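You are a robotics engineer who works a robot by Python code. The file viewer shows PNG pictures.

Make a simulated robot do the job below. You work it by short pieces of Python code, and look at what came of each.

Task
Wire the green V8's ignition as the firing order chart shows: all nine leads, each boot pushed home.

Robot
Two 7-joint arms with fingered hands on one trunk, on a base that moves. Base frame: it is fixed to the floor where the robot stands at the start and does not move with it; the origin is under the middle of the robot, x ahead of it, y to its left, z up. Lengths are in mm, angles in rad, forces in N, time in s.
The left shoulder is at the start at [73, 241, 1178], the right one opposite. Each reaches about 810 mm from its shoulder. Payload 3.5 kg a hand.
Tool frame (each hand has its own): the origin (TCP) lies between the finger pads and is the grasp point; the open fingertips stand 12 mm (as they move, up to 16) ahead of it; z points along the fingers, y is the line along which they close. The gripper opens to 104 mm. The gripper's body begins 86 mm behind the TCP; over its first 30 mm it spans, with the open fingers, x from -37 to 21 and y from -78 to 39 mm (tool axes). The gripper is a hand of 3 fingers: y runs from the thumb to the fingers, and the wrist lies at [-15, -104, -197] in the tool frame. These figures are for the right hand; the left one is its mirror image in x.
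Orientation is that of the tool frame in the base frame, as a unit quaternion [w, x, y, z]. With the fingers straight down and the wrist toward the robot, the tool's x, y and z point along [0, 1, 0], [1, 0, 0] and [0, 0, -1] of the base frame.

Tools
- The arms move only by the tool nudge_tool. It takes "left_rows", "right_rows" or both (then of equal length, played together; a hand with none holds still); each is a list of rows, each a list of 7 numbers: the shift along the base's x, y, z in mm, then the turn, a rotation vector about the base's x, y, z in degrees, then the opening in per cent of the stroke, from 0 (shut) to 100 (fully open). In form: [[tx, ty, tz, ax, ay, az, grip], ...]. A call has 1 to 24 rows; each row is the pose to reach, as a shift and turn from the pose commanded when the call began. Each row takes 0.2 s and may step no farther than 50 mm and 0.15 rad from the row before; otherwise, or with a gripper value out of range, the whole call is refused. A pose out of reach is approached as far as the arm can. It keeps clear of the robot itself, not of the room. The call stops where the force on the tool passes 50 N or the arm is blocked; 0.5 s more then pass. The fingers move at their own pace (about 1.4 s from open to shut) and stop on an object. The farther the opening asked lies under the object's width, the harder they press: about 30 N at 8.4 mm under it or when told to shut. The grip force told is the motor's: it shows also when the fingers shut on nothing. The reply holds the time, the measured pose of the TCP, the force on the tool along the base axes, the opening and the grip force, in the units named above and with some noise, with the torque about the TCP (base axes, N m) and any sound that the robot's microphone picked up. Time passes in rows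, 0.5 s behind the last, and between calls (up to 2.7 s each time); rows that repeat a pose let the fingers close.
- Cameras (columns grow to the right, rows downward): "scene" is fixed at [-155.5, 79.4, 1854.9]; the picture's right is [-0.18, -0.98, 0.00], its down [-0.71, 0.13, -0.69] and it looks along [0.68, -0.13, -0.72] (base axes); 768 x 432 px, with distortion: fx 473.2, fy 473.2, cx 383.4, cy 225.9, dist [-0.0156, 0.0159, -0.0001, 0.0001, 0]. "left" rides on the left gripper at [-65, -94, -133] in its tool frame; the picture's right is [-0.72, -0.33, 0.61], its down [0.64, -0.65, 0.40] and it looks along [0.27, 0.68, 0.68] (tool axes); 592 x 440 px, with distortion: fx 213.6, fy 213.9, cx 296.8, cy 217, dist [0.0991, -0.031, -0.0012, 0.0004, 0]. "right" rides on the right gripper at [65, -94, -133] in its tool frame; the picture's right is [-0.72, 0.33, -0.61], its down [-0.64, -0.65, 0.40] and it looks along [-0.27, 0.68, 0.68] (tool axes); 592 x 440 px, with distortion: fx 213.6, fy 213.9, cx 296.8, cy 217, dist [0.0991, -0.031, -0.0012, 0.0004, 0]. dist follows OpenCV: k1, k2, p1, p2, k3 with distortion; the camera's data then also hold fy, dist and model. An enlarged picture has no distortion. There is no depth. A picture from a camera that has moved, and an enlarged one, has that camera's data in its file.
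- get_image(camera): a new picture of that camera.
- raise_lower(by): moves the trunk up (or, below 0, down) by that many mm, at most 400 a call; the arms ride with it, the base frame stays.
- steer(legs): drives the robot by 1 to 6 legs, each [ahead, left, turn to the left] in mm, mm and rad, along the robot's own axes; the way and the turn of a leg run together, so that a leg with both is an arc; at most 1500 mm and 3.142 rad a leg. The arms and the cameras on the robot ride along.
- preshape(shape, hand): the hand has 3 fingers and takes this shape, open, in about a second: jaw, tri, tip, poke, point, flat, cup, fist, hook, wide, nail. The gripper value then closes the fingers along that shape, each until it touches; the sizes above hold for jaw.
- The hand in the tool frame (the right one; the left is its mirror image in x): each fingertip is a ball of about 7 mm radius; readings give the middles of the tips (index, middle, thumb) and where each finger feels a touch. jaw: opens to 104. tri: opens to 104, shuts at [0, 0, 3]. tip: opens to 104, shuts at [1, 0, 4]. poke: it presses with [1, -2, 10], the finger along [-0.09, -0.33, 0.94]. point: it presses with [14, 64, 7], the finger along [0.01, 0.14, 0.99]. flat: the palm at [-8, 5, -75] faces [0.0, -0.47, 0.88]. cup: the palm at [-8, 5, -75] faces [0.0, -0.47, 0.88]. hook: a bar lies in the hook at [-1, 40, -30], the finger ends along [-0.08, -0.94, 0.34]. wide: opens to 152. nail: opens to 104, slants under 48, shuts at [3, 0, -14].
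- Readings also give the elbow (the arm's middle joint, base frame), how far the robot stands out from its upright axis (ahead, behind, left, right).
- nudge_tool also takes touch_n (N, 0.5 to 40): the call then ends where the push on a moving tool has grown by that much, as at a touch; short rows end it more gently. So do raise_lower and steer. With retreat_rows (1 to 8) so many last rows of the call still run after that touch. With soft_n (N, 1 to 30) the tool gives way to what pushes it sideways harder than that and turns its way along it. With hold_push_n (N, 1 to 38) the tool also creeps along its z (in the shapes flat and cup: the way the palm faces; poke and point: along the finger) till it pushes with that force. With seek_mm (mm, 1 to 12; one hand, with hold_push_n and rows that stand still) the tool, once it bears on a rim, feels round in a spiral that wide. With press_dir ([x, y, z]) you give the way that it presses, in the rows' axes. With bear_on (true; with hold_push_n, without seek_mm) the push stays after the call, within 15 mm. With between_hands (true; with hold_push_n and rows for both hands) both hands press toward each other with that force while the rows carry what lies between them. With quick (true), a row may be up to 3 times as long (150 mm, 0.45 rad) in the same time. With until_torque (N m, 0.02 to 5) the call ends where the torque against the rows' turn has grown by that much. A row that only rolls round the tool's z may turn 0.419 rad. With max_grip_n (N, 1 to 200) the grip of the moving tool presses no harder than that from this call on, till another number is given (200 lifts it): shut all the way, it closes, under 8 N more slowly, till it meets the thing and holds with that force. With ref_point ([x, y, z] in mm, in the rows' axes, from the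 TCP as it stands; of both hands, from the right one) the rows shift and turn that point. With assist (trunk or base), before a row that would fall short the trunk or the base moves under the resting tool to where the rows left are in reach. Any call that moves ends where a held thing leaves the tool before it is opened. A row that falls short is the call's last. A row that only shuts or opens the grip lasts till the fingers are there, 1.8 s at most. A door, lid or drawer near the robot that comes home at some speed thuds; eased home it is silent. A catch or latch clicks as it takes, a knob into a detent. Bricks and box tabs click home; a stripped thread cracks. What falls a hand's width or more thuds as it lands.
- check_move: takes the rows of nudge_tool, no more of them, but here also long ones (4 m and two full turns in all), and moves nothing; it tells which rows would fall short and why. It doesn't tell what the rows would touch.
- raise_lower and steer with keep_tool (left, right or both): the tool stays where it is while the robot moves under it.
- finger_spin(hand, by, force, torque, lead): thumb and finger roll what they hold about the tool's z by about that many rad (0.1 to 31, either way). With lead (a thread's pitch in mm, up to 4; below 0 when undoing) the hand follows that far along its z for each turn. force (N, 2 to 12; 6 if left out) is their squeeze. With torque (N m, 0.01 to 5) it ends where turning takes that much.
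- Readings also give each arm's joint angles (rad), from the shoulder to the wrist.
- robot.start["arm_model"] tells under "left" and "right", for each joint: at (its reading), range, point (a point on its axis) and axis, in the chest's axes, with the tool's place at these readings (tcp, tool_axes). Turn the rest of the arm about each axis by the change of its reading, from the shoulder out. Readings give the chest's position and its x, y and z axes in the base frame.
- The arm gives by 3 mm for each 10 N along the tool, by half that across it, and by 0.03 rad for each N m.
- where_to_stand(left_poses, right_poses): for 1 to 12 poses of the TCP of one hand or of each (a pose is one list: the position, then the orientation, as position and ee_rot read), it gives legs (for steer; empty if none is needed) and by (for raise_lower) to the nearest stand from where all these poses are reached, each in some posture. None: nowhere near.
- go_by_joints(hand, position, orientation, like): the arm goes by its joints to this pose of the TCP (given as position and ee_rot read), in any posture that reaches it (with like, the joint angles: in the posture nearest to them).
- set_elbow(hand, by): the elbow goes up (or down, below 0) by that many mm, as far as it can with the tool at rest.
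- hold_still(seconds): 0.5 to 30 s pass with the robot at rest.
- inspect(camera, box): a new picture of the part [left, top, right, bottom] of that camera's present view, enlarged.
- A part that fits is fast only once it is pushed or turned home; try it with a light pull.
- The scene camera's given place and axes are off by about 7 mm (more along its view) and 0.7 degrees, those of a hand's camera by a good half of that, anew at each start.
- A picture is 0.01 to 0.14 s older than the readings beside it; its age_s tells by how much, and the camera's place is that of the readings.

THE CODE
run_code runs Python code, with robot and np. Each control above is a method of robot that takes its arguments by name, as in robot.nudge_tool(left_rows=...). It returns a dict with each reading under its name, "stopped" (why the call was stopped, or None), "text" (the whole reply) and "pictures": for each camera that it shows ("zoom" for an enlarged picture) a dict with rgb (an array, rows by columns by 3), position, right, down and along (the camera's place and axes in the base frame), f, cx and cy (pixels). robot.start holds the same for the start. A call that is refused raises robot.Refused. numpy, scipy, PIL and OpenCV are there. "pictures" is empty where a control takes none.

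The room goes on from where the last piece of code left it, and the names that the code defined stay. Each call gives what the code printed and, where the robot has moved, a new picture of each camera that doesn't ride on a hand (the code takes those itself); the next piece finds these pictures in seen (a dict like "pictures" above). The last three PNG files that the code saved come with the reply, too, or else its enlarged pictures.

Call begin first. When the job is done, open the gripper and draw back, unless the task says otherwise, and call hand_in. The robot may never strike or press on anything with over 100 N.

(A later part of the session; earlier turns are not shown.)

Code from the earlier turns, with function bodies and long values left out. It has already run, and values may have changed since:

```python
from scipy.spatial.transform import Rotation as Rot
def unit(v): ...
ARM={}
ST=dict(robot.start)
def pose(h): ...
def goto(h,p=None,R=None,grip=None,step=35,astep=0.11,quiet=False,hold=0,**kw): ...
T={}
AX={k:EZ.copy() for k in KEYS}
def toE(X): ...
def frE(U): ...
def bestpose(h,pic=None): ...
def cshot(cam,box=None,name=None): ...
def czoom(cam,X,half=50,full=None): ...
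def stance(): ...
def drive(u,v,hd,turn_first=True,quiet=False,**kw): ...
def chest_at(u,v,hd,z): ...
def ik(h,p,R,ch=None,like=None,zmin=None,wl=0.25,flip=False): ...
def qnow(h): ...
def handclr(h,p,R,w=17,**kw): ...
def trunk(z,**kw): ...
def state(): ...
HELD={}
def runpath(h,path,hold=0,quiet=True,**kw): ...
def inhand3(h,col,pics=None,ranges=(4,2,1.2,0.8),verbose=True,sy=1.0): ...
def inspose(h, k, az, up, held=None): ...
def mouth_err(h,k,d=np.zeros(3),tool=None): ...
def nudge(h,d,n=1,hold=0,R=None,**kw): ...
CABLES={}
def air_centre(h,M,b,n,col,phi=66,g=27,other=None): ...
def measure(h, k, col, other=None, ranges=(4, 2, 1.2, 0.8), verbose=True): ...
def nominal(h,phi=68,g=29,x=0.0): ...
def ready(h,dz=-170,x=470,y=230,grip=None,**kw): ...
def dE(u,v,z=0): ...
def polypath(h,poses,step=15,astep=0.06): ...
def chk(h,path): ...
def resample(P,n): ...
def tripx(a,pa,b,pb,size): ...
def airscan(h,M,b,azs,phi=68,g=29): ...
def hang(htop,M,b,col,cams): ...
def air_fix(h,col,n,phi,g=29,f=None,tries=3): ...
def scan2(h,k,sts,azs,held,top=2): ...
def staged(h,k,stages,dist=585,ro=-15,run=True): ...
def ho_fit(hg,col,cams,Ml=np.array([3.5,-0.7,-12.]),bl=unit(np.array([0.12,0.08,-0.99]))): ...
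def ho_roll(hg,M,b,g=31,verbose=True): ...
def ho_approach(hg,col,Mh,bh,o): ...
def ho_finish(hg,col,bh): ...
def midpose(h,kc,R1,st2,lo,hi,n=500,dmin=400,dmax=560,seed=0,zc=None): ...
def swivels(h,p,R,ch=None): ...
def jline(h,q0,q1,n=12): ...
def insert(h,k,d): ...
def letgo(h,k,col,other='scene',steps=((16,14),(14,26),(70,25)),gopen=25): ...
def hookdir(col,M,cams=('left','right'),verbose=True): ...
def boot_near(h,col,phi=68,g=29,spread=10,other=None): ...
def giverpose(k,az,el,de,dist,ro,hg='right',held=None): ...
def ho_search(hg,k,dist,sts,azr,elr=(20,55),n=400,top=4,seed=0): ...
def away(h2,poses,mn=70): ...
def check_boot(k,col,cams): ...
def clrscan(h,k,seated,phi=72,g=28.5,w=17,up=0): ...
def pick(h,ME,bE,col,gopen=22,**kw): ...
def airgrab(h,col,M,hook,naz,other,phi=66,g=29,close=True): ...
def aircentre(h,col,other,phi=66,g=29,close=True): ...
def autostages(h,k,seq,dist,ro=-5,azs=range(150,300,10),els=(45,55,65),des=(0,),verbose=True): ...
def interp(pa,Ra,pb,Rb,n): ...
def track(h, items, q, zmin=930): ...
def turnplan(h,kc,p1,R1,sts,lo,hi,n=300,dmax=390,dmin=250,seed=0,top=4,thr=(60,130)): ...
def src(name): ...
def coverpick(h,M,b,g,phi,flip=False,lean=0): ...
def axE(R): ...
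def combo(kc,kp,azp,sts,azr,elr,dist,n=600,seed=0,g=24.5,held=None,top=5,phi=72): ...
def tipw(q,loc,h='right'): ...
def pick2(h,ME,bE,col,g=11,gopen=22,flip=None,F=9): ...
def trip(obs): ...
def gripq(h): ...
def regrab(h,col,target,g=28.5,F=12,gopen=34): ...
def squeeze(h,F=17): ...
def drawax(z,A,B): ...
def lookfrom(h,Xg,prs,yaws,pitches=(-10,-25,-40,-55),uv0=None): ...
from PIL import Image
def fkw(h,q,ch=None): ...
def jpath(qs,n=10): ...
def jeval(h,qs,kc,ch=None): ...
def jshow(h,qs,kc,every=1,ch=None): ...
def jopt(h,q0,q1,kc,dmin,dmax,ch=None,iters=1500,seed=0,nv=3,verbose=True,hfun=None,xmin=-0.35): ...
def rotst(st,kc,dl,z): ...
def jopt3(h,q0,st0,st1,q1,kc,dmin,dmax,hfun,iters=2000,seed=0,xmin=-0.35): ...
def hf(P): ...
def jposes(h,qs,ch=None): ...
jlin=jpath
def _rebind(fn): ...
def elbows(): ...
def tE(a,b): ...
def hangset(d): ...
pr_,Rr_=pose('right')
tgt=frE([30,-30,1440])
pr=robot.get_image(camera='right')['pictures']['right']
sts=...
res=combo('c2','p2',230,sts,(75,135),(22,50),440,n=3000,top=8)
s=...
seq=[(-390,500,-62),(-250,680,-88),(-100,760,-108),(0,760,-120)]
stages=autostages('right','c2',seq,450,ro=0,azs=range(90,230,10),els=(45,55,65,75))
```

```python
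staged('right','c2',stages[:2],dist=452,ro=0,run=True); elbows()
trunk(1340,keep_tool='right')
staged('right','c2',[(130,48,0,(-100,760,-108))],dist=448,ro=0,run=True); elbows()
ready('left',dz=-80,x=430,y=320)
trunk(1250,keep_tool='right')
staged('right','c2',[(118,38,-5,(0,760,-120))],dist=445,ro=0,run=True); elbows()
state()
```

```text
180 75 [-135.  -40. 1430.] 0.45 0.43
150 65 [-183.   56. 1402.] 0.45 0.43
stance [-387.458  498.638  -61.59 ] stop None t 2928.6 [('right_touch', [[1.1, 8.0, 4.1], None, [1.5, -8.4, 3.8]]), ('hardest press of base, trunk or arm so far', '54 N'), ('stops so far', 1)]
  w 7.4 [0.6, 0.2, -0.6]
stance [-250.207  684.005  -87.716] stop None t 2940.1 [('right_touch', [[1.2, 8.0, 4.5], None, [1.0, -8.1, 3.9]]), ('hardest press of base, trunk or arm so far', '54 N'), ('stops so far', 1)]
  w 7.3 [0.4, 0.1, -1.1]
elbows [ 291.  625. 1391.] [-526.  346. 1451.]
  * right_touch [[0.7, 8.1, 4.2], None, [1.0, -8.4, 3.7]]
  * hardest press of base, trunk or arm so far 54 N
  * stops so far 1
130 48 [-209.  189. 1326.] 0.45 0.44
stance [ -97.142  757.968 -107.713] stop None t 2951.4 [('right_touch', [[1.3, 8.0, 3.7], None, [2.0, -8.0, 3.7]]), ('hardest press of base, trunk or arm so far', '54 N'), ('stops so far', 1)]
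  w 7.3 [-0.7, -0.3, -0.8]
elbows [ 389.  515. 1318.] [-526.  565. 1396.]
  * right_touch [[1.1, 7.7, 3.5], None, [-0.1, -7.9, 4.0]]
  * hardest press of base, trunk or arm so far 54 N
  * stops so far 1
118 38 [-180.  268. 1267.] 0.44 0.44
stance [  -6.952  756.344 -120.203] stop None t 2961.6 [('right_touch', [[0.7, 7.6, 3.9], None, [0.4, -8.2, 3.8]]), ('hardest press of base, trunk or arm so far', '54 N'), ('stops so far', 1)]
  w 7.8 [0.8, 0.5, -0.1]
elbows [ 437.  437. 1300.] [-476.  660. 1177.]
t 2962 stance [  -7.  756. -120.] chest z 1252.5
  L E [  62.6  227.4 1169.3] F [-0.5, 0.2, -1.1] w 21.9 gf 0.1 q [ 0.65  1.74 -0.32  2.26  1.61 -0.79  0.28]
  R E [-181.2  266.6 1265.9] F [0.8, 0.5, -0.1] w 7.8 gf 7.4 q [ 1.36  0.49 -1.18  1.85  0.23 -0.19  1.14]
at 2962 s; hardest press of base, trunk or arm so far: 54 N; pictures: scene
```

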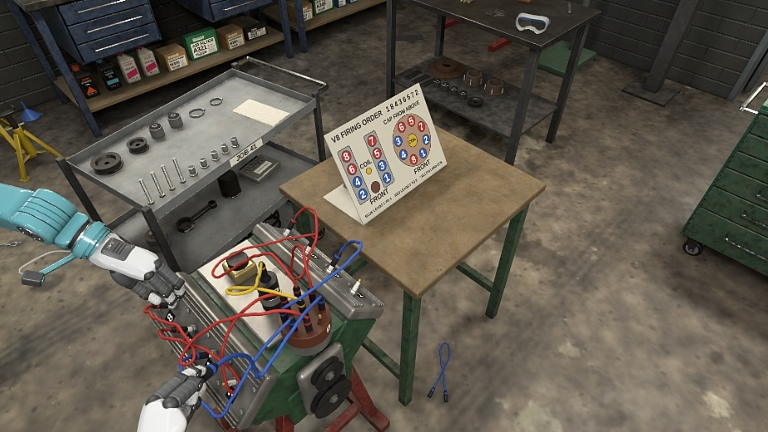

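```python
f=ho_fit('right','blue',('right','scene'),Ml=np.array([0,0.,-7]),bl=np.array([0.1,0.1,-0.99]))
Mh,bh=f['M'],f['b']
o=ho_roll('right',Mh,bh,g=25)
```

```text
held [ 1.6  2.  -3.9] [ 0.09  0.2  -0.97] E [-180.5  269.8 1270.3] [-0.38  0.71  0.59] edges 50 58
  roll -10 clr 6.6 score 0.41 [ 1.   0.3 -0.2  1.2  2.  -1.4  0.8]
  roll 0 clr 4.8 score 0.41 [ 0.9  0.4 -0.2  1.3  2.1 -1.3  0.6]
  roll 10 clr 3.2 score 0.41 [ 0.8  0.4 -0.2  1.4  2.2 -1.1  0.5]
at 2965 s; hardest press of base, trunk or arm so far: 54 N; pictures: 4442_zoom.png, 4444_zoom.png
```

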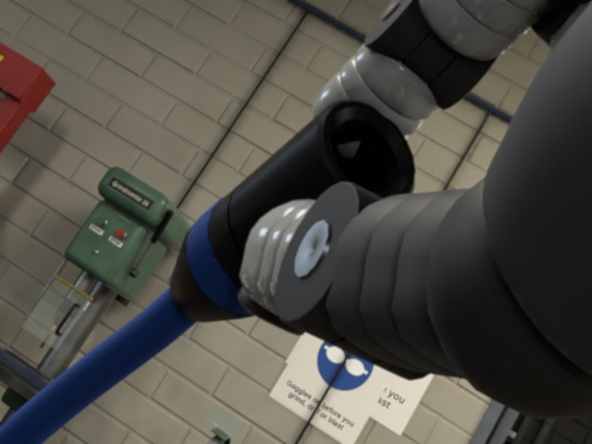

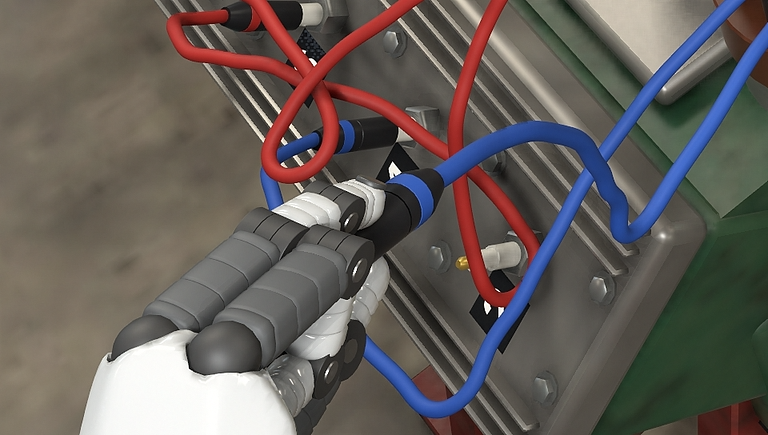

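```python
CABLES['up']=np.linspace(T['c2']+[0,0,45],pose('right')[0],40)
out=ho_approach('right','blue',Mh,bh,o)
f=air_centre('left',out['M'],out['b'],o[4],'blue',68,25,other='right')
bh=f['b']; print(HELD['left'],f['ok']); state(); elbows()
```

```text
['hardest press of base, trunk or arm so far: 54 N', 'stops so far: 1']
boot at E [-180.6  270.5 1269.4] axis E [-0.398  0.74   0.542] edges 68 78
  centring error [ 0.3 -0.6  3. ] axis [-0.382  0.006  0.924] edges 80 91
  centring error [ 0.3 -0.1 -0.1] axis [-0.383  0.     0.924] edges 83 91
  centring error [-1.8 -0.1  5.5] axis [-0.39  -0.001  0.921] edges 87 92
  centring error [0.2 0.7 0.5] axis [-0.371 -0.     0.929] edges 77 90
(array([-9.041,  0.734, 26.888]), array([-0.371, -0.   ,  0.929])) True
t 2983 stance [  -7.  756. -120.] chest z 1252.7
  L E [-168.   249.8 1255.3] F [0.0, -0.2, -0.4] w 45.2 gf 0.1 q [ 1.05  0.49 -0.43  1.25  2.22 -1.32  0.69]
  R E [-181.3  266.4 1265.8] F [-0.6, -0.3, -0.9] w 7.0 gf 8.2 q [ 1.36  0.49 -1.18  1.85  0.23 -0.19  1.14]
elbows [ 171.  318. 1116.] [-476.  660. 1177.]
at 2984 s; hardest press of base, trunk or arm so far: 54 N; pictures: scene, 4464_zoom.png, 4467_zoom.png, 4469_zoom.png
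```

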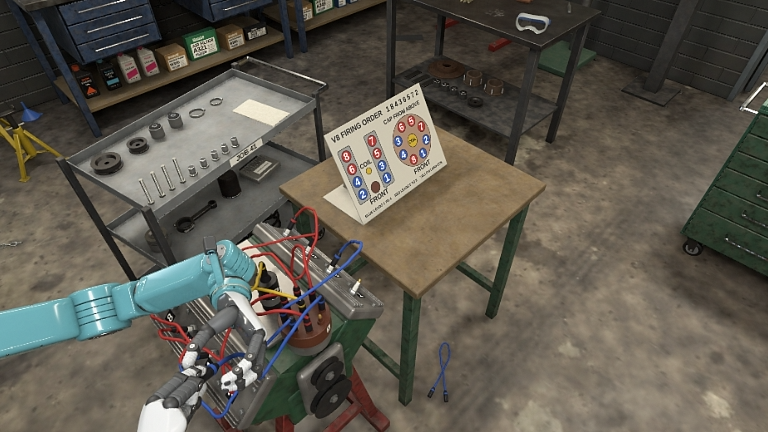

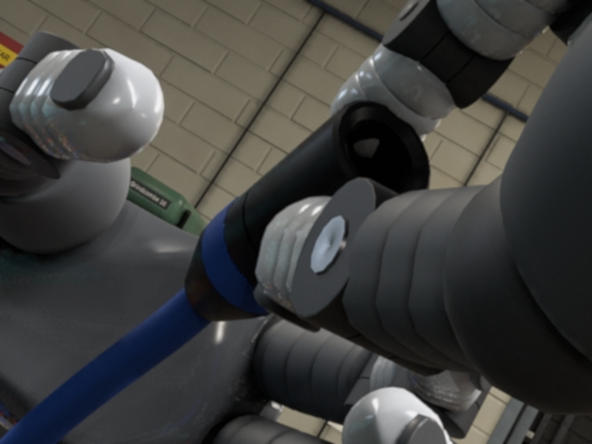

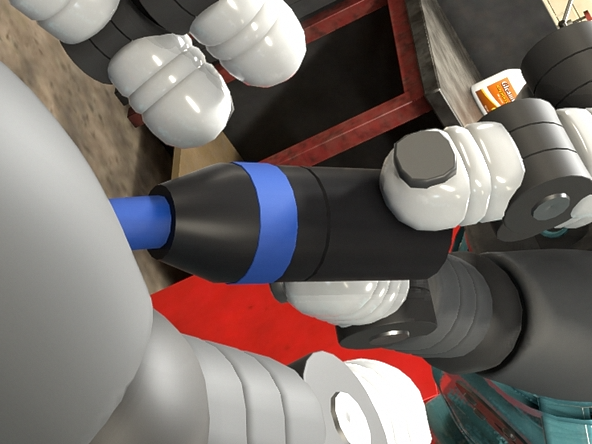

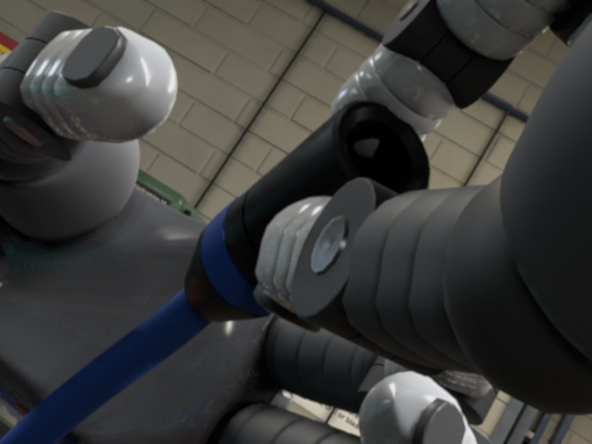

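```python
k='p2'; q0=qnow('left'); st0=tuple(stance())+(ST['chest position'][2],)
perp=dE(0,-0.7071,0.7071)
def hf(P): return np.interp(P[:,1],[200,300],[1090,1010])
PL={}
for azp in (215,240):
  for st1 in [st0,(100,790,-120,st0[3]),(200,790,-130,st0[3])]:
    ch=chest_at(*st1); p1,R1=inspose('left',k,azp,110); p1=p1+perp*45
    s=ik('left',p1,R1,ch=ch); s0=ik('left',*inspose('left',k,azp,0),ch=ch,like=s['q'])
    c0,QV,ev=jopt3('left',q0,st0,st1,s['q'],'c2',280,385,hf,iters=1500,xmin=-0.2); PL[azp,st1]=(QV,c0,ev)
    print(azp,np.round(st1),'%.2f %.2f'%(s['score'],s0['score']),s['q'].round(1),'cost %.2f'%c0)
kk=min(PL,key=lambda x:PL[x][1]); print(kk); print(np.array(PL[kk][0]).round(1)); print(PL[kk][2].round(2))
```

```text
215 [  -7.  756. -120. 1253.] 0.01 0.33 [-0.3  0.7 -0.5  2.4 -1.  -1.   0.4] cost 9.00
215 [ 100.  790. -120. 1253.] 0.45 0.33 [ 0.5  0.7 -1.2  2.1 -0.8 -1.4  0.6] cost 8.19
215 [ 200.  790. -130. 1253.] 0.44 0.33 [ 0.5  0.5 -1.1  2.  -0.8 -1.6  0.5] cost 6.26
240 [  -7.  756. -120. 1253.] 0.00 0.33 [ 0.   0.7 -0.8  2.3 -1.1 -1.5  0.8] cost 7.96
240 [ 100.  790. -120. 1253.] 0.40 0.32 [ 0.4  0.4 -1.   2.  -1.1 -1.5  0.7] cost 6.08
240 [ 200.  790. -130. 1253.] 0.37 0.32 [ 0.4  0.3 -0.9  1.8 -1.1 -1.6  0.7] cost 6.01
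(240, (200, 790, -130, 1252.7))
[[ 1.1  0.5 -0.4  1.2  2.2 -1.3  0.7]
 [ 0.9  0.5 -0.3  1.5  1.6 -1.3  0.8]
 [ 0.9  0.4 -0.5  1.7  1.  -1.3  0.9]
 [ 0.7  0.2 -0.5  1.8  0.3 -1.3  0.9]
 [ 0.6 -0.  -0.6  2.  -0.5 -1.6  1. ]
 [ 0.4  0.3 -0.9  1.8 -1.1 -1.6  0.7]]
[[-186.26  236.34 1195.42  363.15    0.5     0.15   -0.85]
 [-187.01  216.1  1145.4   325.09    0.55    0.29   -0.79]
 [-214.08  237.18 1103.35  340.72    0.67    0.29   -0.68]
 [-233.21  246.15 1078.83  353.7     0.81    0.29   -0.51]
 [-193.33  270.83 1078.83  352.64    0.79    0.36   -0.5 ]
 [-151.39  297.9  1078.83  359.04    0.76    0.43   -0.49]
 [-109.78  325.74 1078.83  372.69    0.72    0.5    -0.48]
 [-122.09  323.97 1049.93  369.97    0.75    0.52   -0.41]
 [-131.44  321.88 1031.03  369.71    0.78    0.55   -0.31]
 [-137.71  319.87 1022.02  370.63    0.8     0.57   -0.19]
 [-130.87  324.79 1025.49  376.      0.76    0.65   -0.03]
 [-117.29  328.11 1038.74  379.85    0.66    0.74    0.15]
 [ -95.3   331.5  1058.11  384.42    0.5     0.8     0.33]
 [ -50.6   299.1  1011.    344.95    0.34    0.79    0.52]
 [  -1.98  275.81  979.68  323.76    0.13    0.77    0.63]
 [  44.17  263.39  962.26  320.65   -0.05    0.74    0.67]]
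at 2984 s; hardest press of base, trunk or arm so far: 54 N; pictures: none, as the robot has not moved
```

```python
def jopt4(h,q0,st0,st1,q1,kc,effmax,dmin,hfun,iters=3000,seed=0,xmin=-0.2):
    rng=np.random.default_rng(seed); rg=ARM[h]['rng']; ch0=chest_at(*st0); ch1=chest_at(*st1); bl=HELD[h][1]
    chs=[chest_at(*(np.array(st0)+(np.array(st1)-np.array(st0))*t)) for t in (0.5,1)]
    V=np.array([q0+(q1-q0)*t for t in (0.1,0.2,0.45,0.65,0.83)]); sx=1 if h=='left' else -1
    def evs(V):
        a=jeval(h,jlin([q0,V[0],V[1]],1),kc,ch0); b=np.vstack([jeval(h,[V[1]],kc,c) for c in chs]); c=jeval(h,jlin([V[1],V[2],V[3],V[4],q1],2),kc,ch1)
        ev=np.vstack([a,b,c]); th=np.arccos(np.clip(ev[:,4:7]@(-bl),-1,1)); eff=ev[:,3]+15+25*(th-np.sin(th))+15*(1-np.cos(th))
        return np.c_[ev,eff]
    def cost(V):
        ev=evs(V); need=hfun(ev[:,:3])-np.r_[np.zeros(len(ev)-2),20,60]; qq=[q0]+list(V)+[q1]
        m=np.minimum(V-rg[:,0],rg[:,1]-V); m[:,3]=np.minimum(m[:,3]+0.1,V[:,3]-0.4)
        c=np.maximum(0,ev[:,7]-effmax).sum()/15+np.maximum(0,dmin-ev[:,7]).sum()/80+np.maximum(0,need-ev[:,2]).sum()/30
        c+=np.maximum(0,xmin-sx*ev[:,4]).sum()*4+np.maximum(0,0.3-m).sum()*10+np.maximum(0,V[:,5]+0.5).sum()*5
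        return c+0.6*(np.diff(np.array(qq),axis=0)**2).sum()+(np.linalg.norm(np.diff(ev[:,:3],axis=0),axis=1)**2).sum()/5e4
    c0=cost(V); sg=0.15
    for it in range(iters):
        W=V+rng.normal(0,sg,V.shape)*(rng.random(V.shape)<0.15); c=cost(W)
        if c<c0: V,c0=W,c
        if it%600==599: sg*=0.7
    return c0,[q0]+list(V)+[q1],evs(V)
def hf(P): return np.interp(P[:,0],[-40,30],[1140,1020])
PL={}
for azp in (225,245):
  for st1 in [(130,790,-120,st0[3]),(220,780,-130,st0[3]),(300,760,-135,st0[3])]:
    ch=chest_at(*st1); p1,R1=inspose('left',k,azp,110); p1=p1+perp*50
    s=ik('left',p1,R1,ch=ch); s0=ik('left',*inspose('left',k,azp,0),ch=ch,like=s['q'])
    c0,QV,ev=jopt4('left',q0,st0,st1,s['q'],'c2',420,370,hf,iters=2400); PL[azp,st1]=(QV,c0,ev)
    print(azp,np.round(st1),'%.2f %.2f'%(s['score'],s0['score']),s['q'].round(1),'cost %.2f'%c0)
kk=min(PL,key=lambda x:PL[x][1]); print(kk); print(np.array(PL[kk][0]).round(1)); print(PL[kk][2].round(2))
```

```text
225 [ 130.  790. -120. 1253.] 0.44 0.32 [ 0.6  0.5 -1.2  2.  -0.9 -1.5  0.6] cost 1.77
225 [ 220.  780. -130. 1253.] 0.43 0.32 [ 0.5  0.3 -1.   1.9 -1.  -1.5  0.5] cost 1.93
225 [ 300.  760. -135. 1253.] 0.42 0.31 [ 0.5  0.2 -0.9  1.7 -1.  -1.6  0.5] cost 2.24
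245 [ 130.  790. -120. 1253.] 0.36 0.31 [ 0.5  0.3 -1.   1.9 -1.  -1.6  0.8] cost 2.02
245 [ 220.  780. -130. 1253.] 0.28 0.31 [ 0.5  0.2 -0.9  1.7 -1.1 -1.7  0.8] cost 2.23
245 [ 300.  760. -135. 1253.] 0.20 0.23 [ 0.6  0.1 -1.   1.5 -1.1 -1.8  0.8] cost 2.42
(225, (130, 790, -120, 1252.7))
[[ 1.1  0.5 -0.4  1.2  2.2 -1.3  0.7]
 [ 1.3  0.6 -0.6  1.4  1.7 -1.4  0.7]
 [ 1.4  0.6 -0.7  1.6  1.3 -1.5  0.7]
 [ 1.2  0.6 -0.7  2.   0.7 -1.6  0.7]
 [ 1.   0.6 -0.8  2.2  0.2 -1.6  0.6]
 [ 0.8  0.6 -1.   2.2 -0.3 -1.5  0.6]
 [ 0.6  0.5 -1.2  2.  -0.9 -1.5  0.6]]
[[-163.5   212.93 1212.9   350.48    0.9     0.23   -0.37  372.66]
 [-171.25  198.43 1208.18  349.25    0.96    0.16    0.23  387.97]
 [-101.79  214.97 1208.18  338.31    0.89    0.34    0.29  380.26]
 [ -32.32  231.51 1208.18  342.26    0.78    0.51    0.35  387.8 ]
 [ -31.59  231.74 1171.74  324.09    0.71    0.5     0.49  376.66]
 [ -28.89  235.48 1154.69  321.29    0.62    0.45    0.64  382.13]
 [ -16.22  231.68 1122.94  305.29    0.51    0.45    0.73  372.92]
 [  -2.92  238.18 1103.84  306.14    0.4     0.43    0.81  380.43]
 [   9.07  234.17 1069.76  293.68    0.3     0.48    0.82  371.5 ]
 [  20.28  241.18 1042.89  296.94    0.23    0.5     0.84  377.58]
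 [  33.32  242.39 1000.77  296.01    0.16    0.61    0.77  374.36]
 [  44.58  259.99  965.66  316.95    0.11    0.66    0.75  394.7 ]]
at 2984 s; hardest press of base, trunk or arm so far: 54 N; pictures: none, as the robot has not moved
```

```python
QV,c0,ev=PL[kk]; st1=kk[1]; az=kk[0]
r=ho_finish('right','blue',bh)
squeeze('left',17)
print(gripq('left'),ST['left_fingertips'],HELD['left'])
```

```text
5N 10.3 [[-5.9, 7.2, 4.6], [4.9, 5.6, 3.1], [0.1, -8.0, 2.8]] ['hardest press of base, trunk or arm so far: 54 N', 'stops so far: 1']
  12N 10.4 8.5 [[-5.9, 8.3, 4.5], [6.2, 5.1, 1.9], [-0.8, -8.3, 1.9]] ['hardest press of base, trunk or arm so far: 54 N', 'stops so far: 1']
  left mouth [-9.7 -1.1 24. ] axis [-0.348 -0.016  0.937] held at s=23.4 c [-1.6 -0.7  2.1] edges 31 38 moved 3.5 mm 1.6 deg
['hardest press of base, trunk or arm so far: 54 N', 'stops so far: 1']
  left mouth [-9.1  0.  24.8] axis [-0.361 -0.001  0.932] held at s=24.2 c [-0.4  0.1  2.3] edges 58 74 moved 1.5 mm 1.2 deg
  ask 17 got 12.0 (9.4, [-0.3, 0.5], -0.6)
  ask 24 got 17.4 (9.1, [0.6, 0.4], 0.3)
(9.1, [0.6, 0.4], 0.3) [[-7.3, 10.0, 3.9], [8.6, 9.3, 3.7], [0.7, -13.5, 2.8]] (array([-9.141,  0.038, 24.848]), array([-0.361, -0.001,  0.932]))
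at 2996 s; hardest press of base, trunk or arm so far: 54 N; pictures: scene, 4475_zoom.png, 4479_zoom.png, 4481_zoom.png
```

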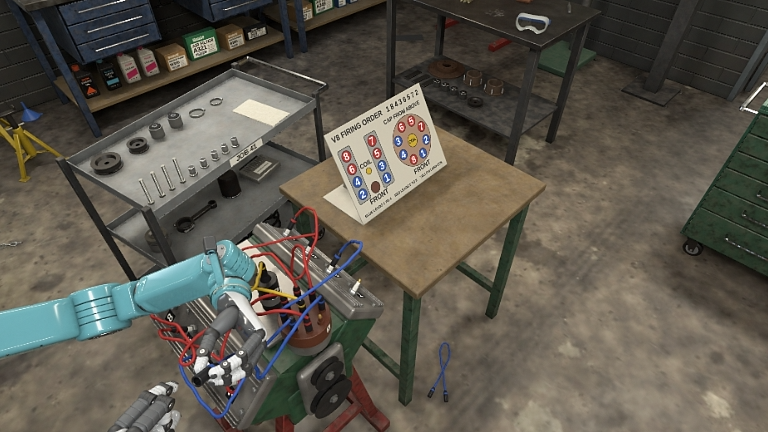

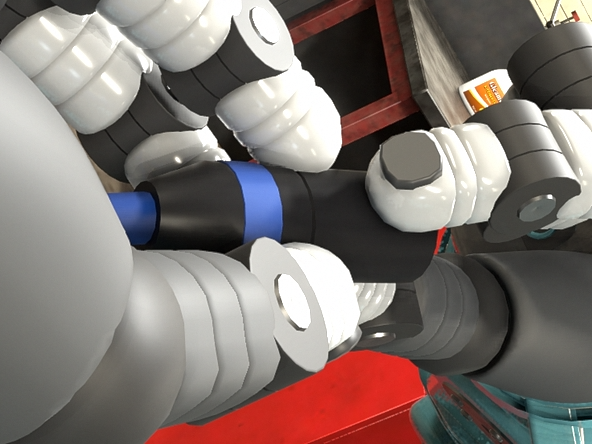

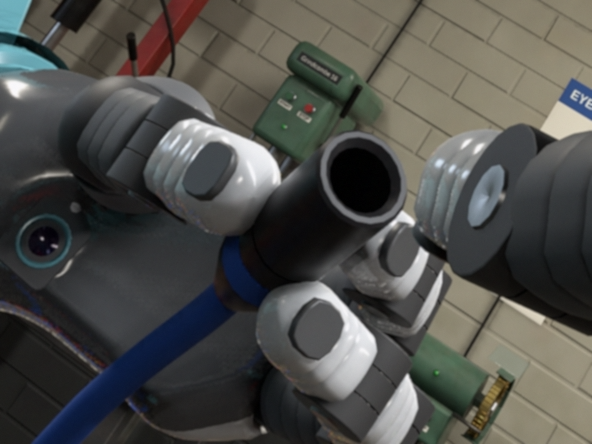

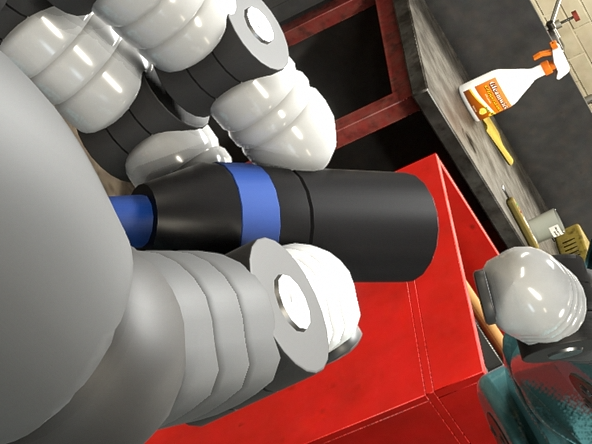

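```python
pr_,Rr_=pose('right')
goto('right',frE(toE(pr_)+[-90,50,30]),Rr_,quiet=True)
path=polypath('left',jposes('left',jlin(QV[:3],2))); runpath('left',path); print(gripq('left'),ST['left_grip_force'])
drive(*st1[:3],turn_first=False,quiet=True)
p1,R1=inspose('left',k,az,110); p1=p1+perp*50
poses=jposes('left',jlin(QV[2:],2))[:-1]+[(p1,R1)]
path=polypath('left',poses); print(chk('left',path)[:60])
runpath('left',path)
print(gripq('left'),ST['left_fingertips']); state()
f=inhand3('left','blue')
pl=robot.get_image(camera='left')['pictures']['left']; Image.fromarray(pl['rgb']).resize((1184,880)).save('a.png')
zs=cshot('scene',[150,270,370,432]); Image.fromarray(zs['rgb']).save('b.png')
```

```text
(9.7, [-0.7, 1.5], -1.7) 16.3
every row is in reach
left fingertips at the last pose, as n
(7.6, [0.3, 1.0], -0.4) [[-7.6, 9.7, 3.9], [9.7, 9.7, 3.8], [1.3, -11.8, 3.1]]
t 3012 stance [ 135.  789. -120.] chest z 1254.2
  L E [ 45.1 258.2 965.2] F [0.7, 1.0, -0.4] w 7.6 gf 16.9 q [ 1.03  0.58 -1.72  2.   -0.57 -1.8   0.99]
  R E [-156.7  392.8 1326.5] F [0.0, 0.8, 0.3] w 30.4 gf 0.1 q [ 1.65  0.98 -1.35  2.02  0.49  0.06  1.23]
  left mouth [-8.4 -1.7 25. ] axis [-0.316 -0.069  0.946] held at s=23.6 c [-1.  -0.1  2.7] edges 35 35 moved 1.9 mm 4.8 deg
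at 3013 s; hardest press of base, trunk or arm so far: 54 N; pictures: scene, a.png, b.png
```

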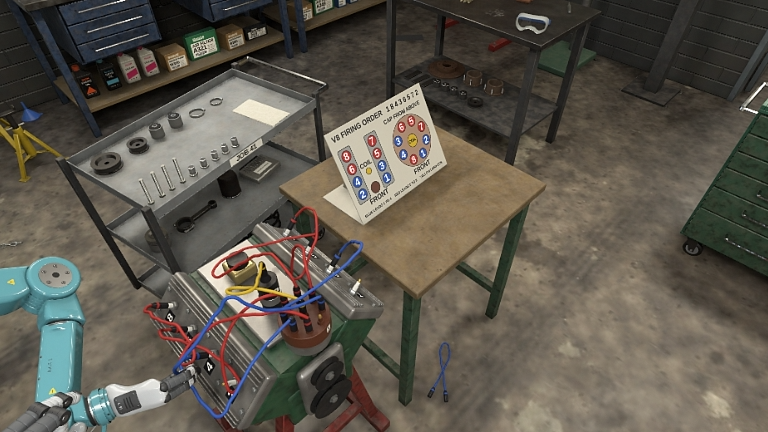

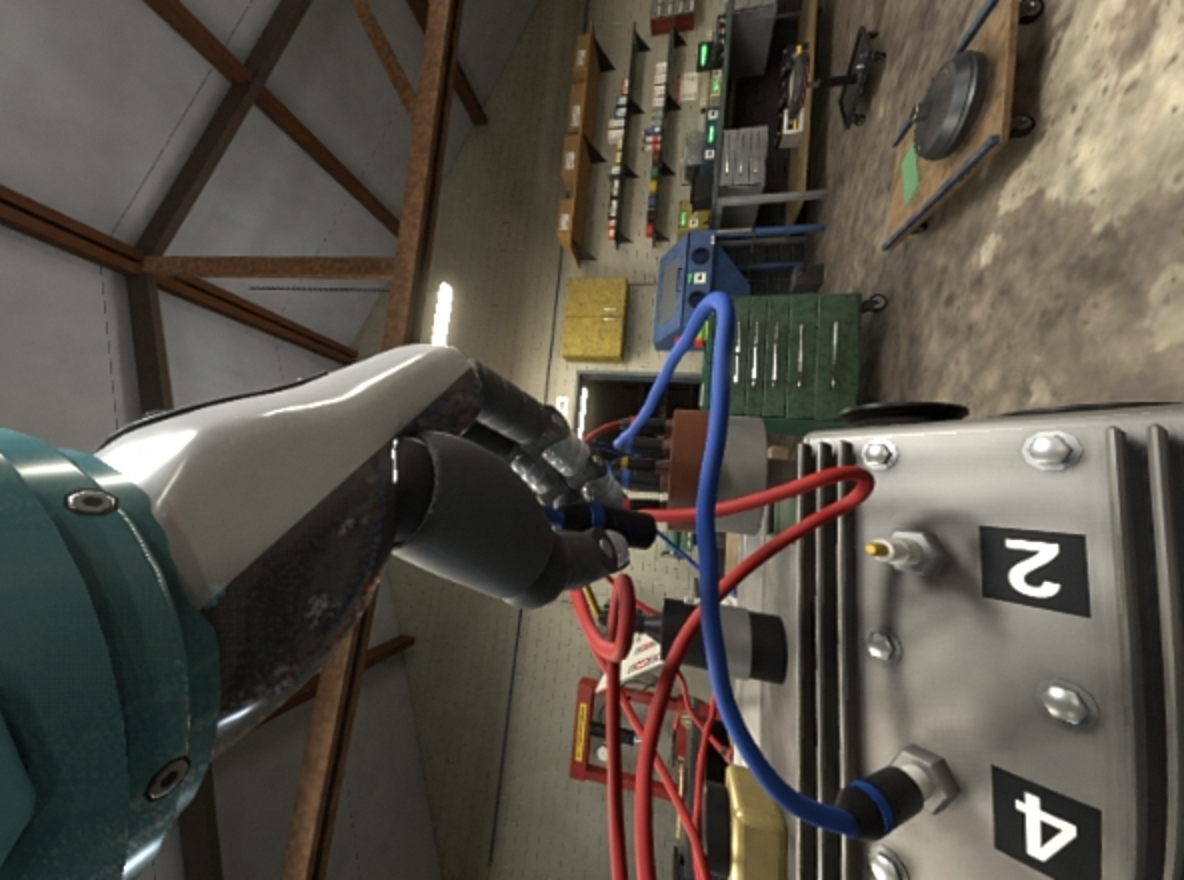

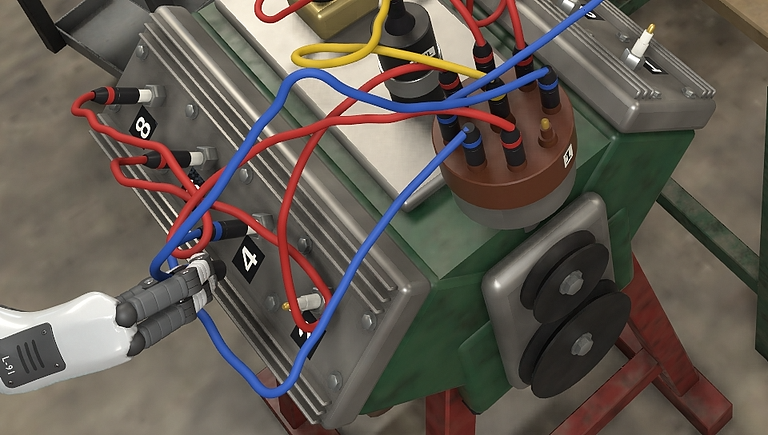

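```python
p,R=inspose('left',k,az,52)
goto('left',p+[0,0,35]+dE(0,-3,0),R,step=12,astep=0.05,quiet=True)
r=goto('left',p,R,step=8,quiet=True,hold=2)
print(gripq('left')); state()
pl=robot.get_image(camera='left')['pictures']['left']; Image.fromarray(pl['rgb']).resize((1184,880)).save('a.png')
zs=cshot('scene',[160,340,280,430]); Image.fromarray(zs['rgb']).save('b.png')
```

```text
(7.3, [0.6, 2.3], -0.4)
t 3016 stance [ 135.  789. -120.] chest z 1253.9
  L E [ 45.1 251.4 889.7] F [-0.2, 0.3, 0.3] w 7.3 gf 18.6 q [ 0.92  0.56 -1.78  1.76 -0.7  -1.65  1.22]
  R E [-156.6  392.9 1326.6] F [0.5, 0.1, -0.4] w 30.4 gf 0.0 q [ 1.66  0.98 -1.35  2.02  0.49  0.05  1.23]
at 3016 s; hardest press of base, trunk or arm so far: 54 N; pictures: scene, a.png, b.png
```

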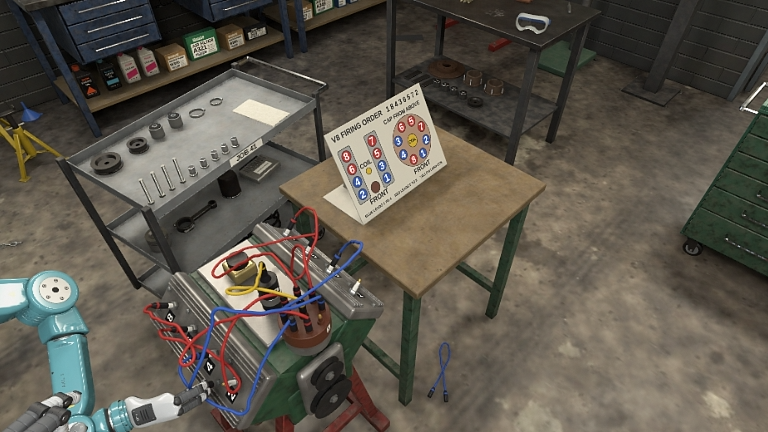

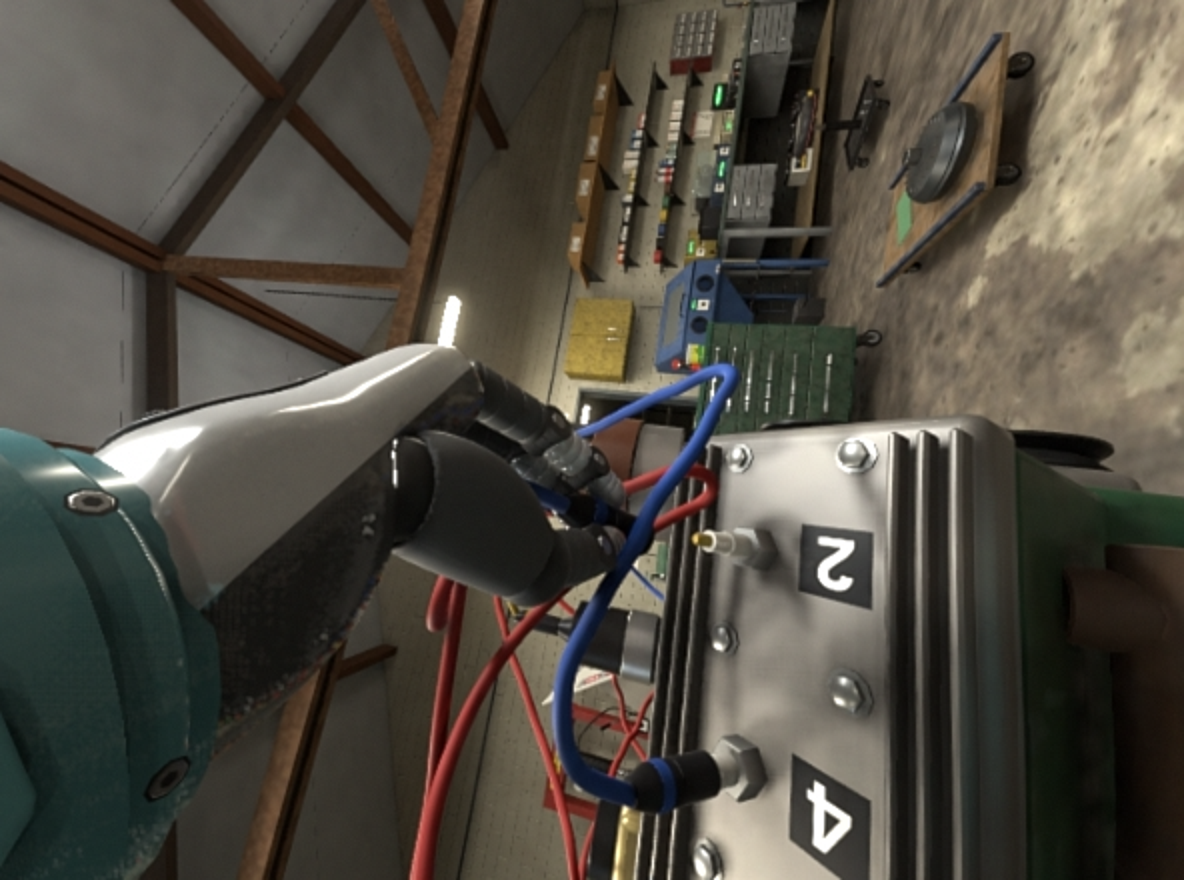

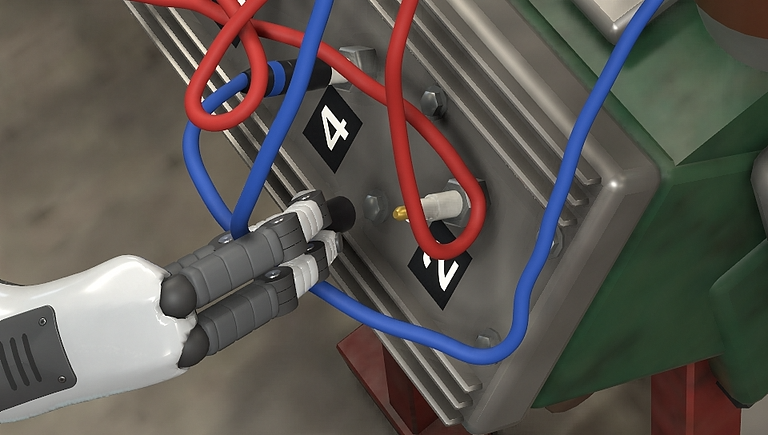

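```python
goto('left',*inspose('left',k,az,38),step=6,quiet=True,hold=1)
f,d=measure('left',k,'blue','scene'); print(mouth_err('left',k,d,f['pic']['tool']))
```

```text
register ['p2'] [-0.23 -0.17 -0.43]
  register ['p2'] [ 0.22 -0.79 -0.09]
  left mouth [-10.3  -2.8  29. ] axis [-0.206 -0.235  0.95 ] held at s=27.3 c [-4.6  3.6  3. ] edges 30 40 moved 4.5 mm 11.4 deg
(array([-0.671,  0.461, -0.757]), np.float64(32.113446330778615), np.float64(11.2059423925089))
at 3019 s; hardest press of base, trunk or arm so far: 54 N; pictures: scene, 4504_zoom.png, 4506_zoom.png, 4508_zoom.png
```

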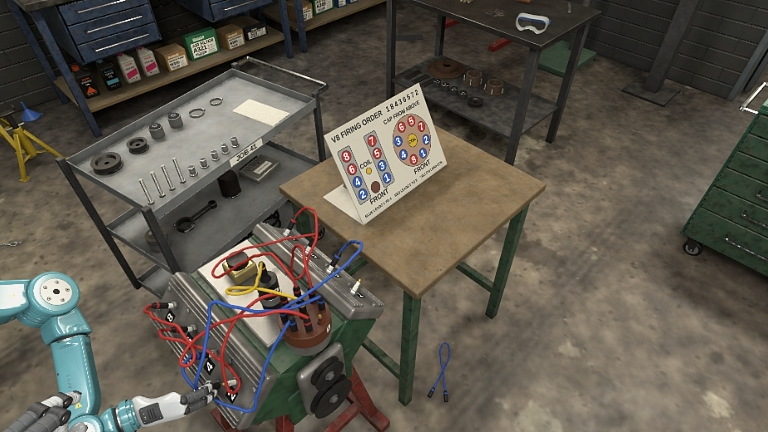

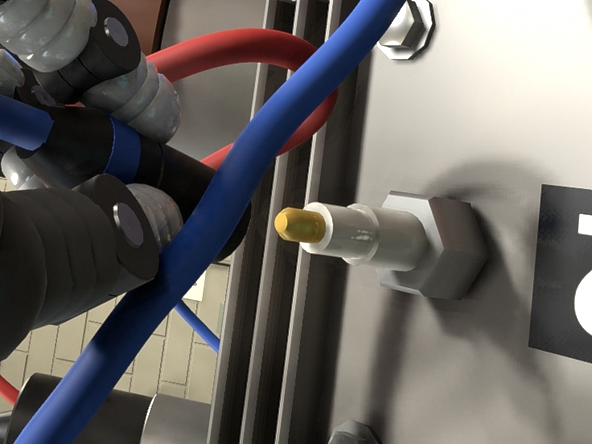

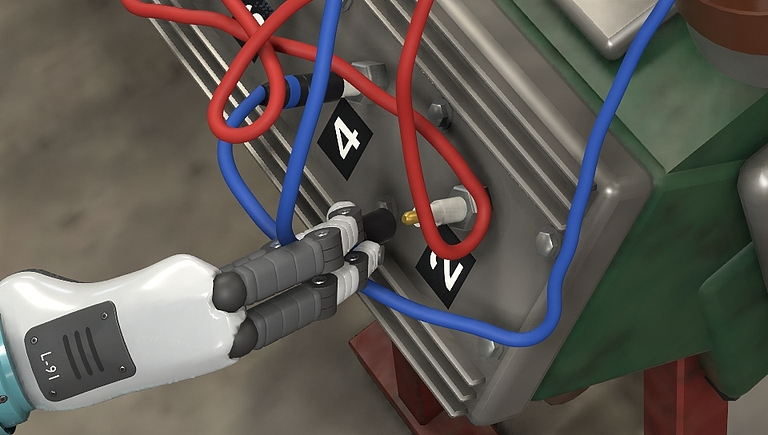

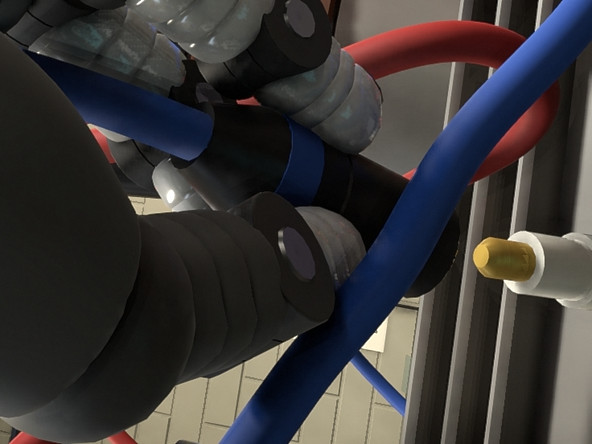

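```python
print(gripq('left'),ST['left_fingertips'],ST['left_touch'],ST['left_grip_force'])
pt,Rt=bestpose('left'); Ml,bl=HELD['left']
za=czoom('left',pt+Rt@(Ml-bl*22),50)
f=inhand3('left','blue',pics=[za],ranges=(6,4,2,1.2,0.8))
print(type(f)); 
if isinstance(f,dict): f['ims'][0].resize((672,672)).save('a.png')
```

```text
(3.2, [-0.9, 4.4], -4.6) [[-9.5, 12.2, 5.1], [9.7, 5.7, 4.1], [-1.3, -9.4, 2.8]] [[-8.0, 9.0, 4.1], [7.5, 4.4, 3.1], [-1.2, -4.0, 3.1]] 23.0
  left mouth [-10.5  -4.8  26.1] axis [-0.15  -0.251  0.956] held at s=24.7 c [-6.8  1.4  2.4] edges 68 78 moved 3.5 mm 3.4 deg
<class 'dict'>
at 3019 s; hardest press of base, trunk or arm so far: 54 N; pictures: a.png
```

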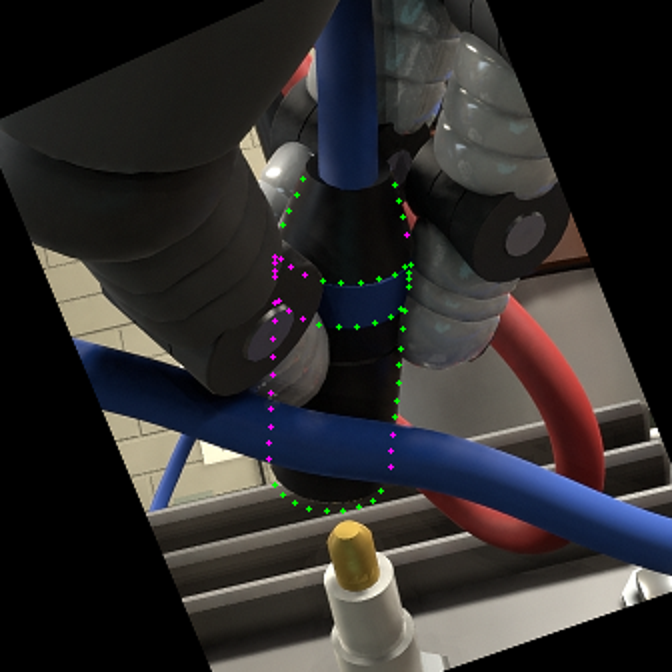

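```python
pt,Rt=bestpose('left')
angs=[(np.degrees(Rot.from_matrix(inspose('left',k,a,28)[1]@Rt.T).magnitude()),a) for a in range(200,260,3)]; print(min(angs)); az=min(angs)[1]
p,R=inspose('left',k,az,29); print(handclr('left',*inspose('left',k,az,0)))
goto('left',p-d,R,step=6,astep=0.05,quiet=True,hold=1,max_grip_n=16)
print(gripq('left'),ST['left_grip_force'])
f,d=measure('left',k,'blue','scene'); print(mouth_err('left',k,d,f['pic']['tool']))
```

```text
(np.float64(13.987622085814085), 227)
(np.float64(-7.908969633194958), np.float64(-12.151790769172797))
(0.2, [-3.0, 3.5], -3.3) 13.7
  register [] [0. 0. 0.]
  register [] [0. 0. 0.]
  left mouth [-6.9 -0.9 29.1] axis [-0.112 -0.177  0.978] held at s=25.0 c [-4.1  3.6  4.7] edges 53 55 moved 6.1 mm 5.0 deg
(array([ 2.616, -3.129,  4.056]), np.float64(28.140498783032037), np.float64(5.261530424506106))
at 3021 s; hardest press of base, trunk or arm so far: 54 N; pictures: scene, 4516_zoom.png, 4518_zoom.png, 4520_zoom.png
```

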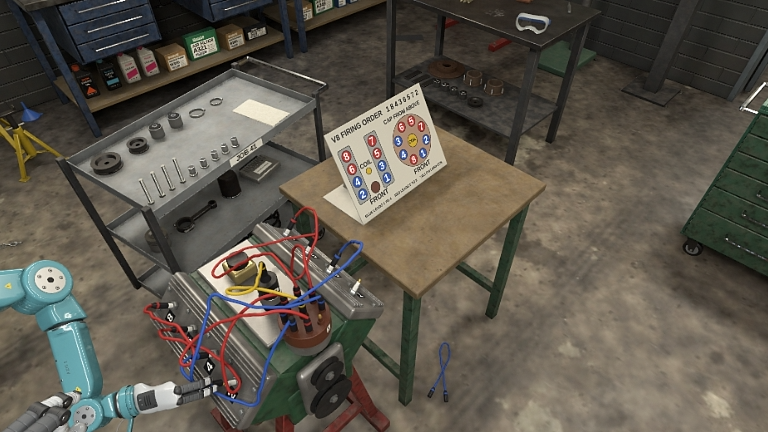

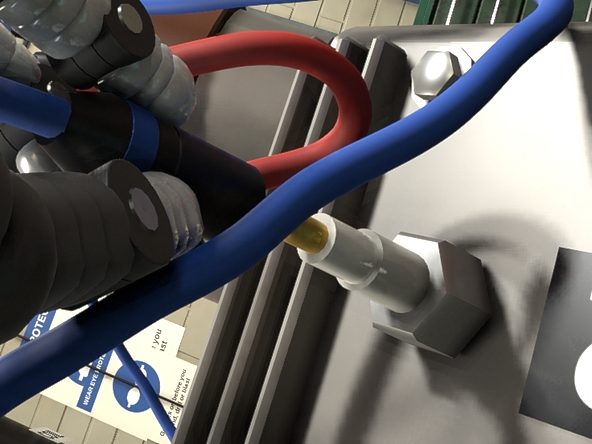

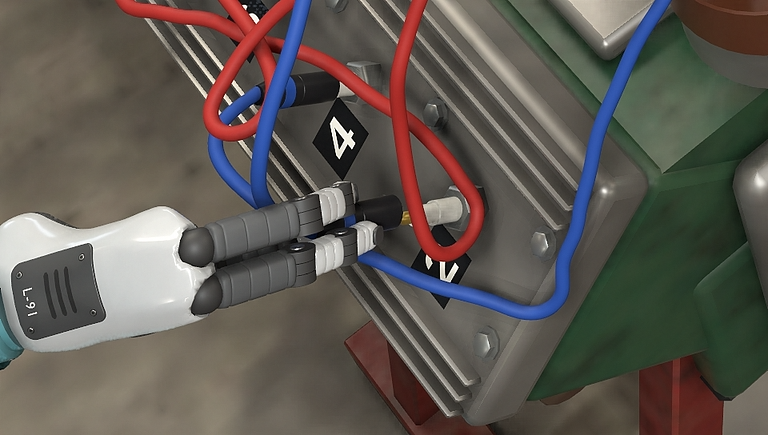

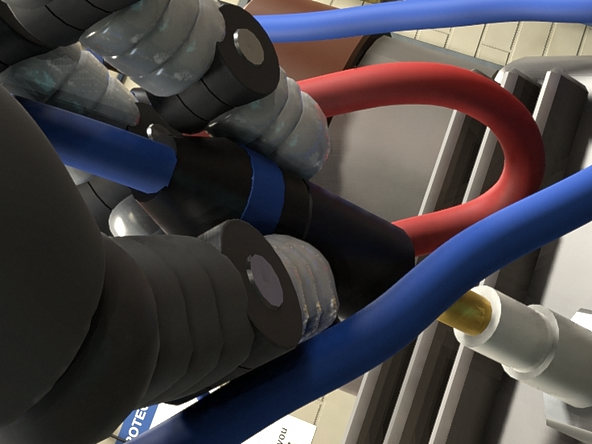

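```python
d=np.array([-0.23,-0.17,-0.43])
p,R=inspose('left',k,az,28)
goto('left',p-d,R,step=5,astep=0.05,quiet=True)
f,_=measure('left',k,'blue','scene'); e,u,ang=mouth_err('left',k,d,f['pic']['tool']); print(e,u,ang,gripq('left'))
if np.linalg.norm(e)<4 and f['n']>35:
    nudge('left',-e,n=1)
    r=nudge('left',-AX[k]*(u-17),n=3,touch_n=5); print(r['stopped'],ST['left_contact_force'])
    f,_=measure('left',k,'blue','scene'); e,u,ang=mouth_err('left',k,d,f['pic']['tool']); print(e,u,ang,gripq('left'))
```

```text
register [] [0. 0. 0.]
  register [] [0. 0. 0.]
  left mouth [-5.3  3.4 27.9] axis [-0.048 -0.024  0.999] held at s=23.9 c [-4.1  4.   4.1] edges 42 51 moved 4.7 mm 9.5 deg
[-0.432 -4.215  3.26 ] 29.92077887938348 9.625262202337954 (0.2, [-3.0, 3.0], -4.4)
at 3021 s; hardest press of base, trunk or arm so far: 54 N; pictures: scene, 4524_zoom.png, 4526_zoom.png, 4528_zoom.png
```

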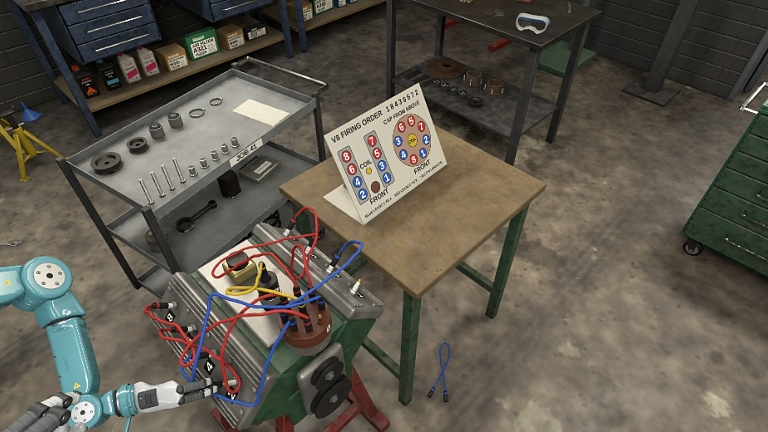

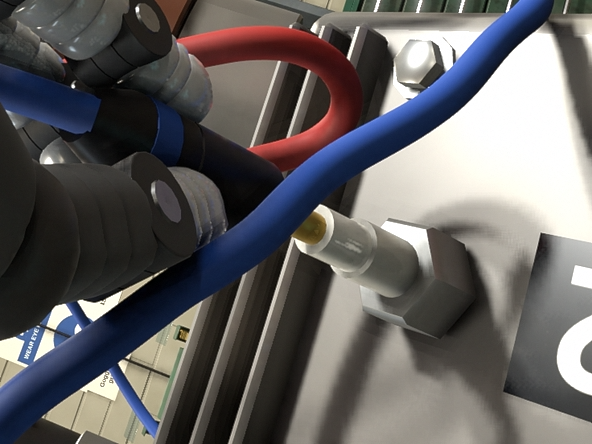

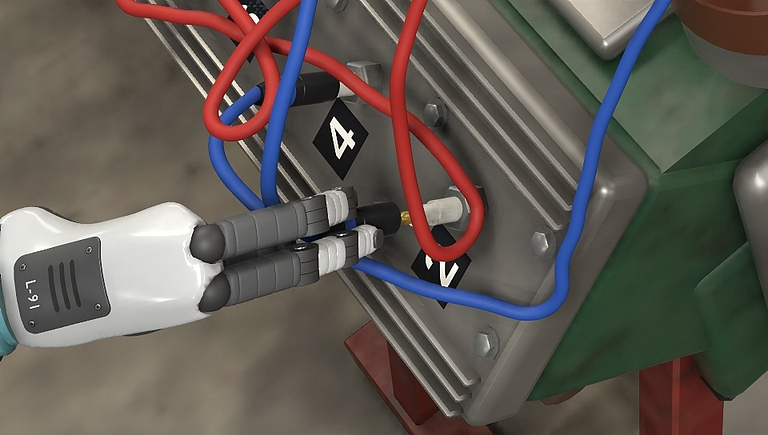

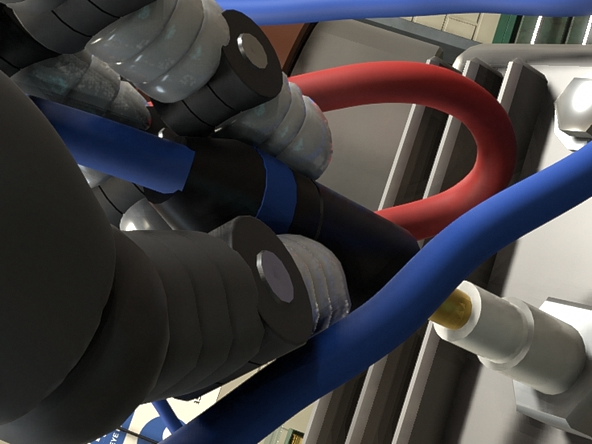

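```python
HELD['left']=(np.array([-6.9,-0.9,29.1]),unit(np.array([-0.112,-0.177,0.978])))
pt,Rt=bestpose('left'); print(mouth_err('left',k,d,(pt,Rt)))
r=nudge('left',-AX[k]*11,n=3,hold=2,touch_n=4); print(r['stopped'],ST['left_contact_force'],ST.get('left_mean force'),gripq('left'),ST['left_grip_force'])
pt,Rt=bestpose('left'); print(mouth_err('left',k,d,(pt,Rt)))
zb=czoom('scene',T[k]+AX[k]*15,70); za=czoom('left',T[k]+AX[k]*15,55)
```

```text
(array([-0.89 , -0.927,  0.274]), np.float64(28.555739450293025), np.float64(0.14467724488882588))
None [-0.6, -0.7, 0.4] [-0.4, -0.16, -0.09] (0.2, [-3.2, 3.8], -4.4) 11.9
(array([ 0.531, -0.933,  1.071]), np.float64(17.334483438994358), np.float64(0.3615336029296918))
at 3023 s; hardest press of base, trunk or arm so far: 54 N; pictures: scene, 4532_zoom.png, 4534_zoom.png
```

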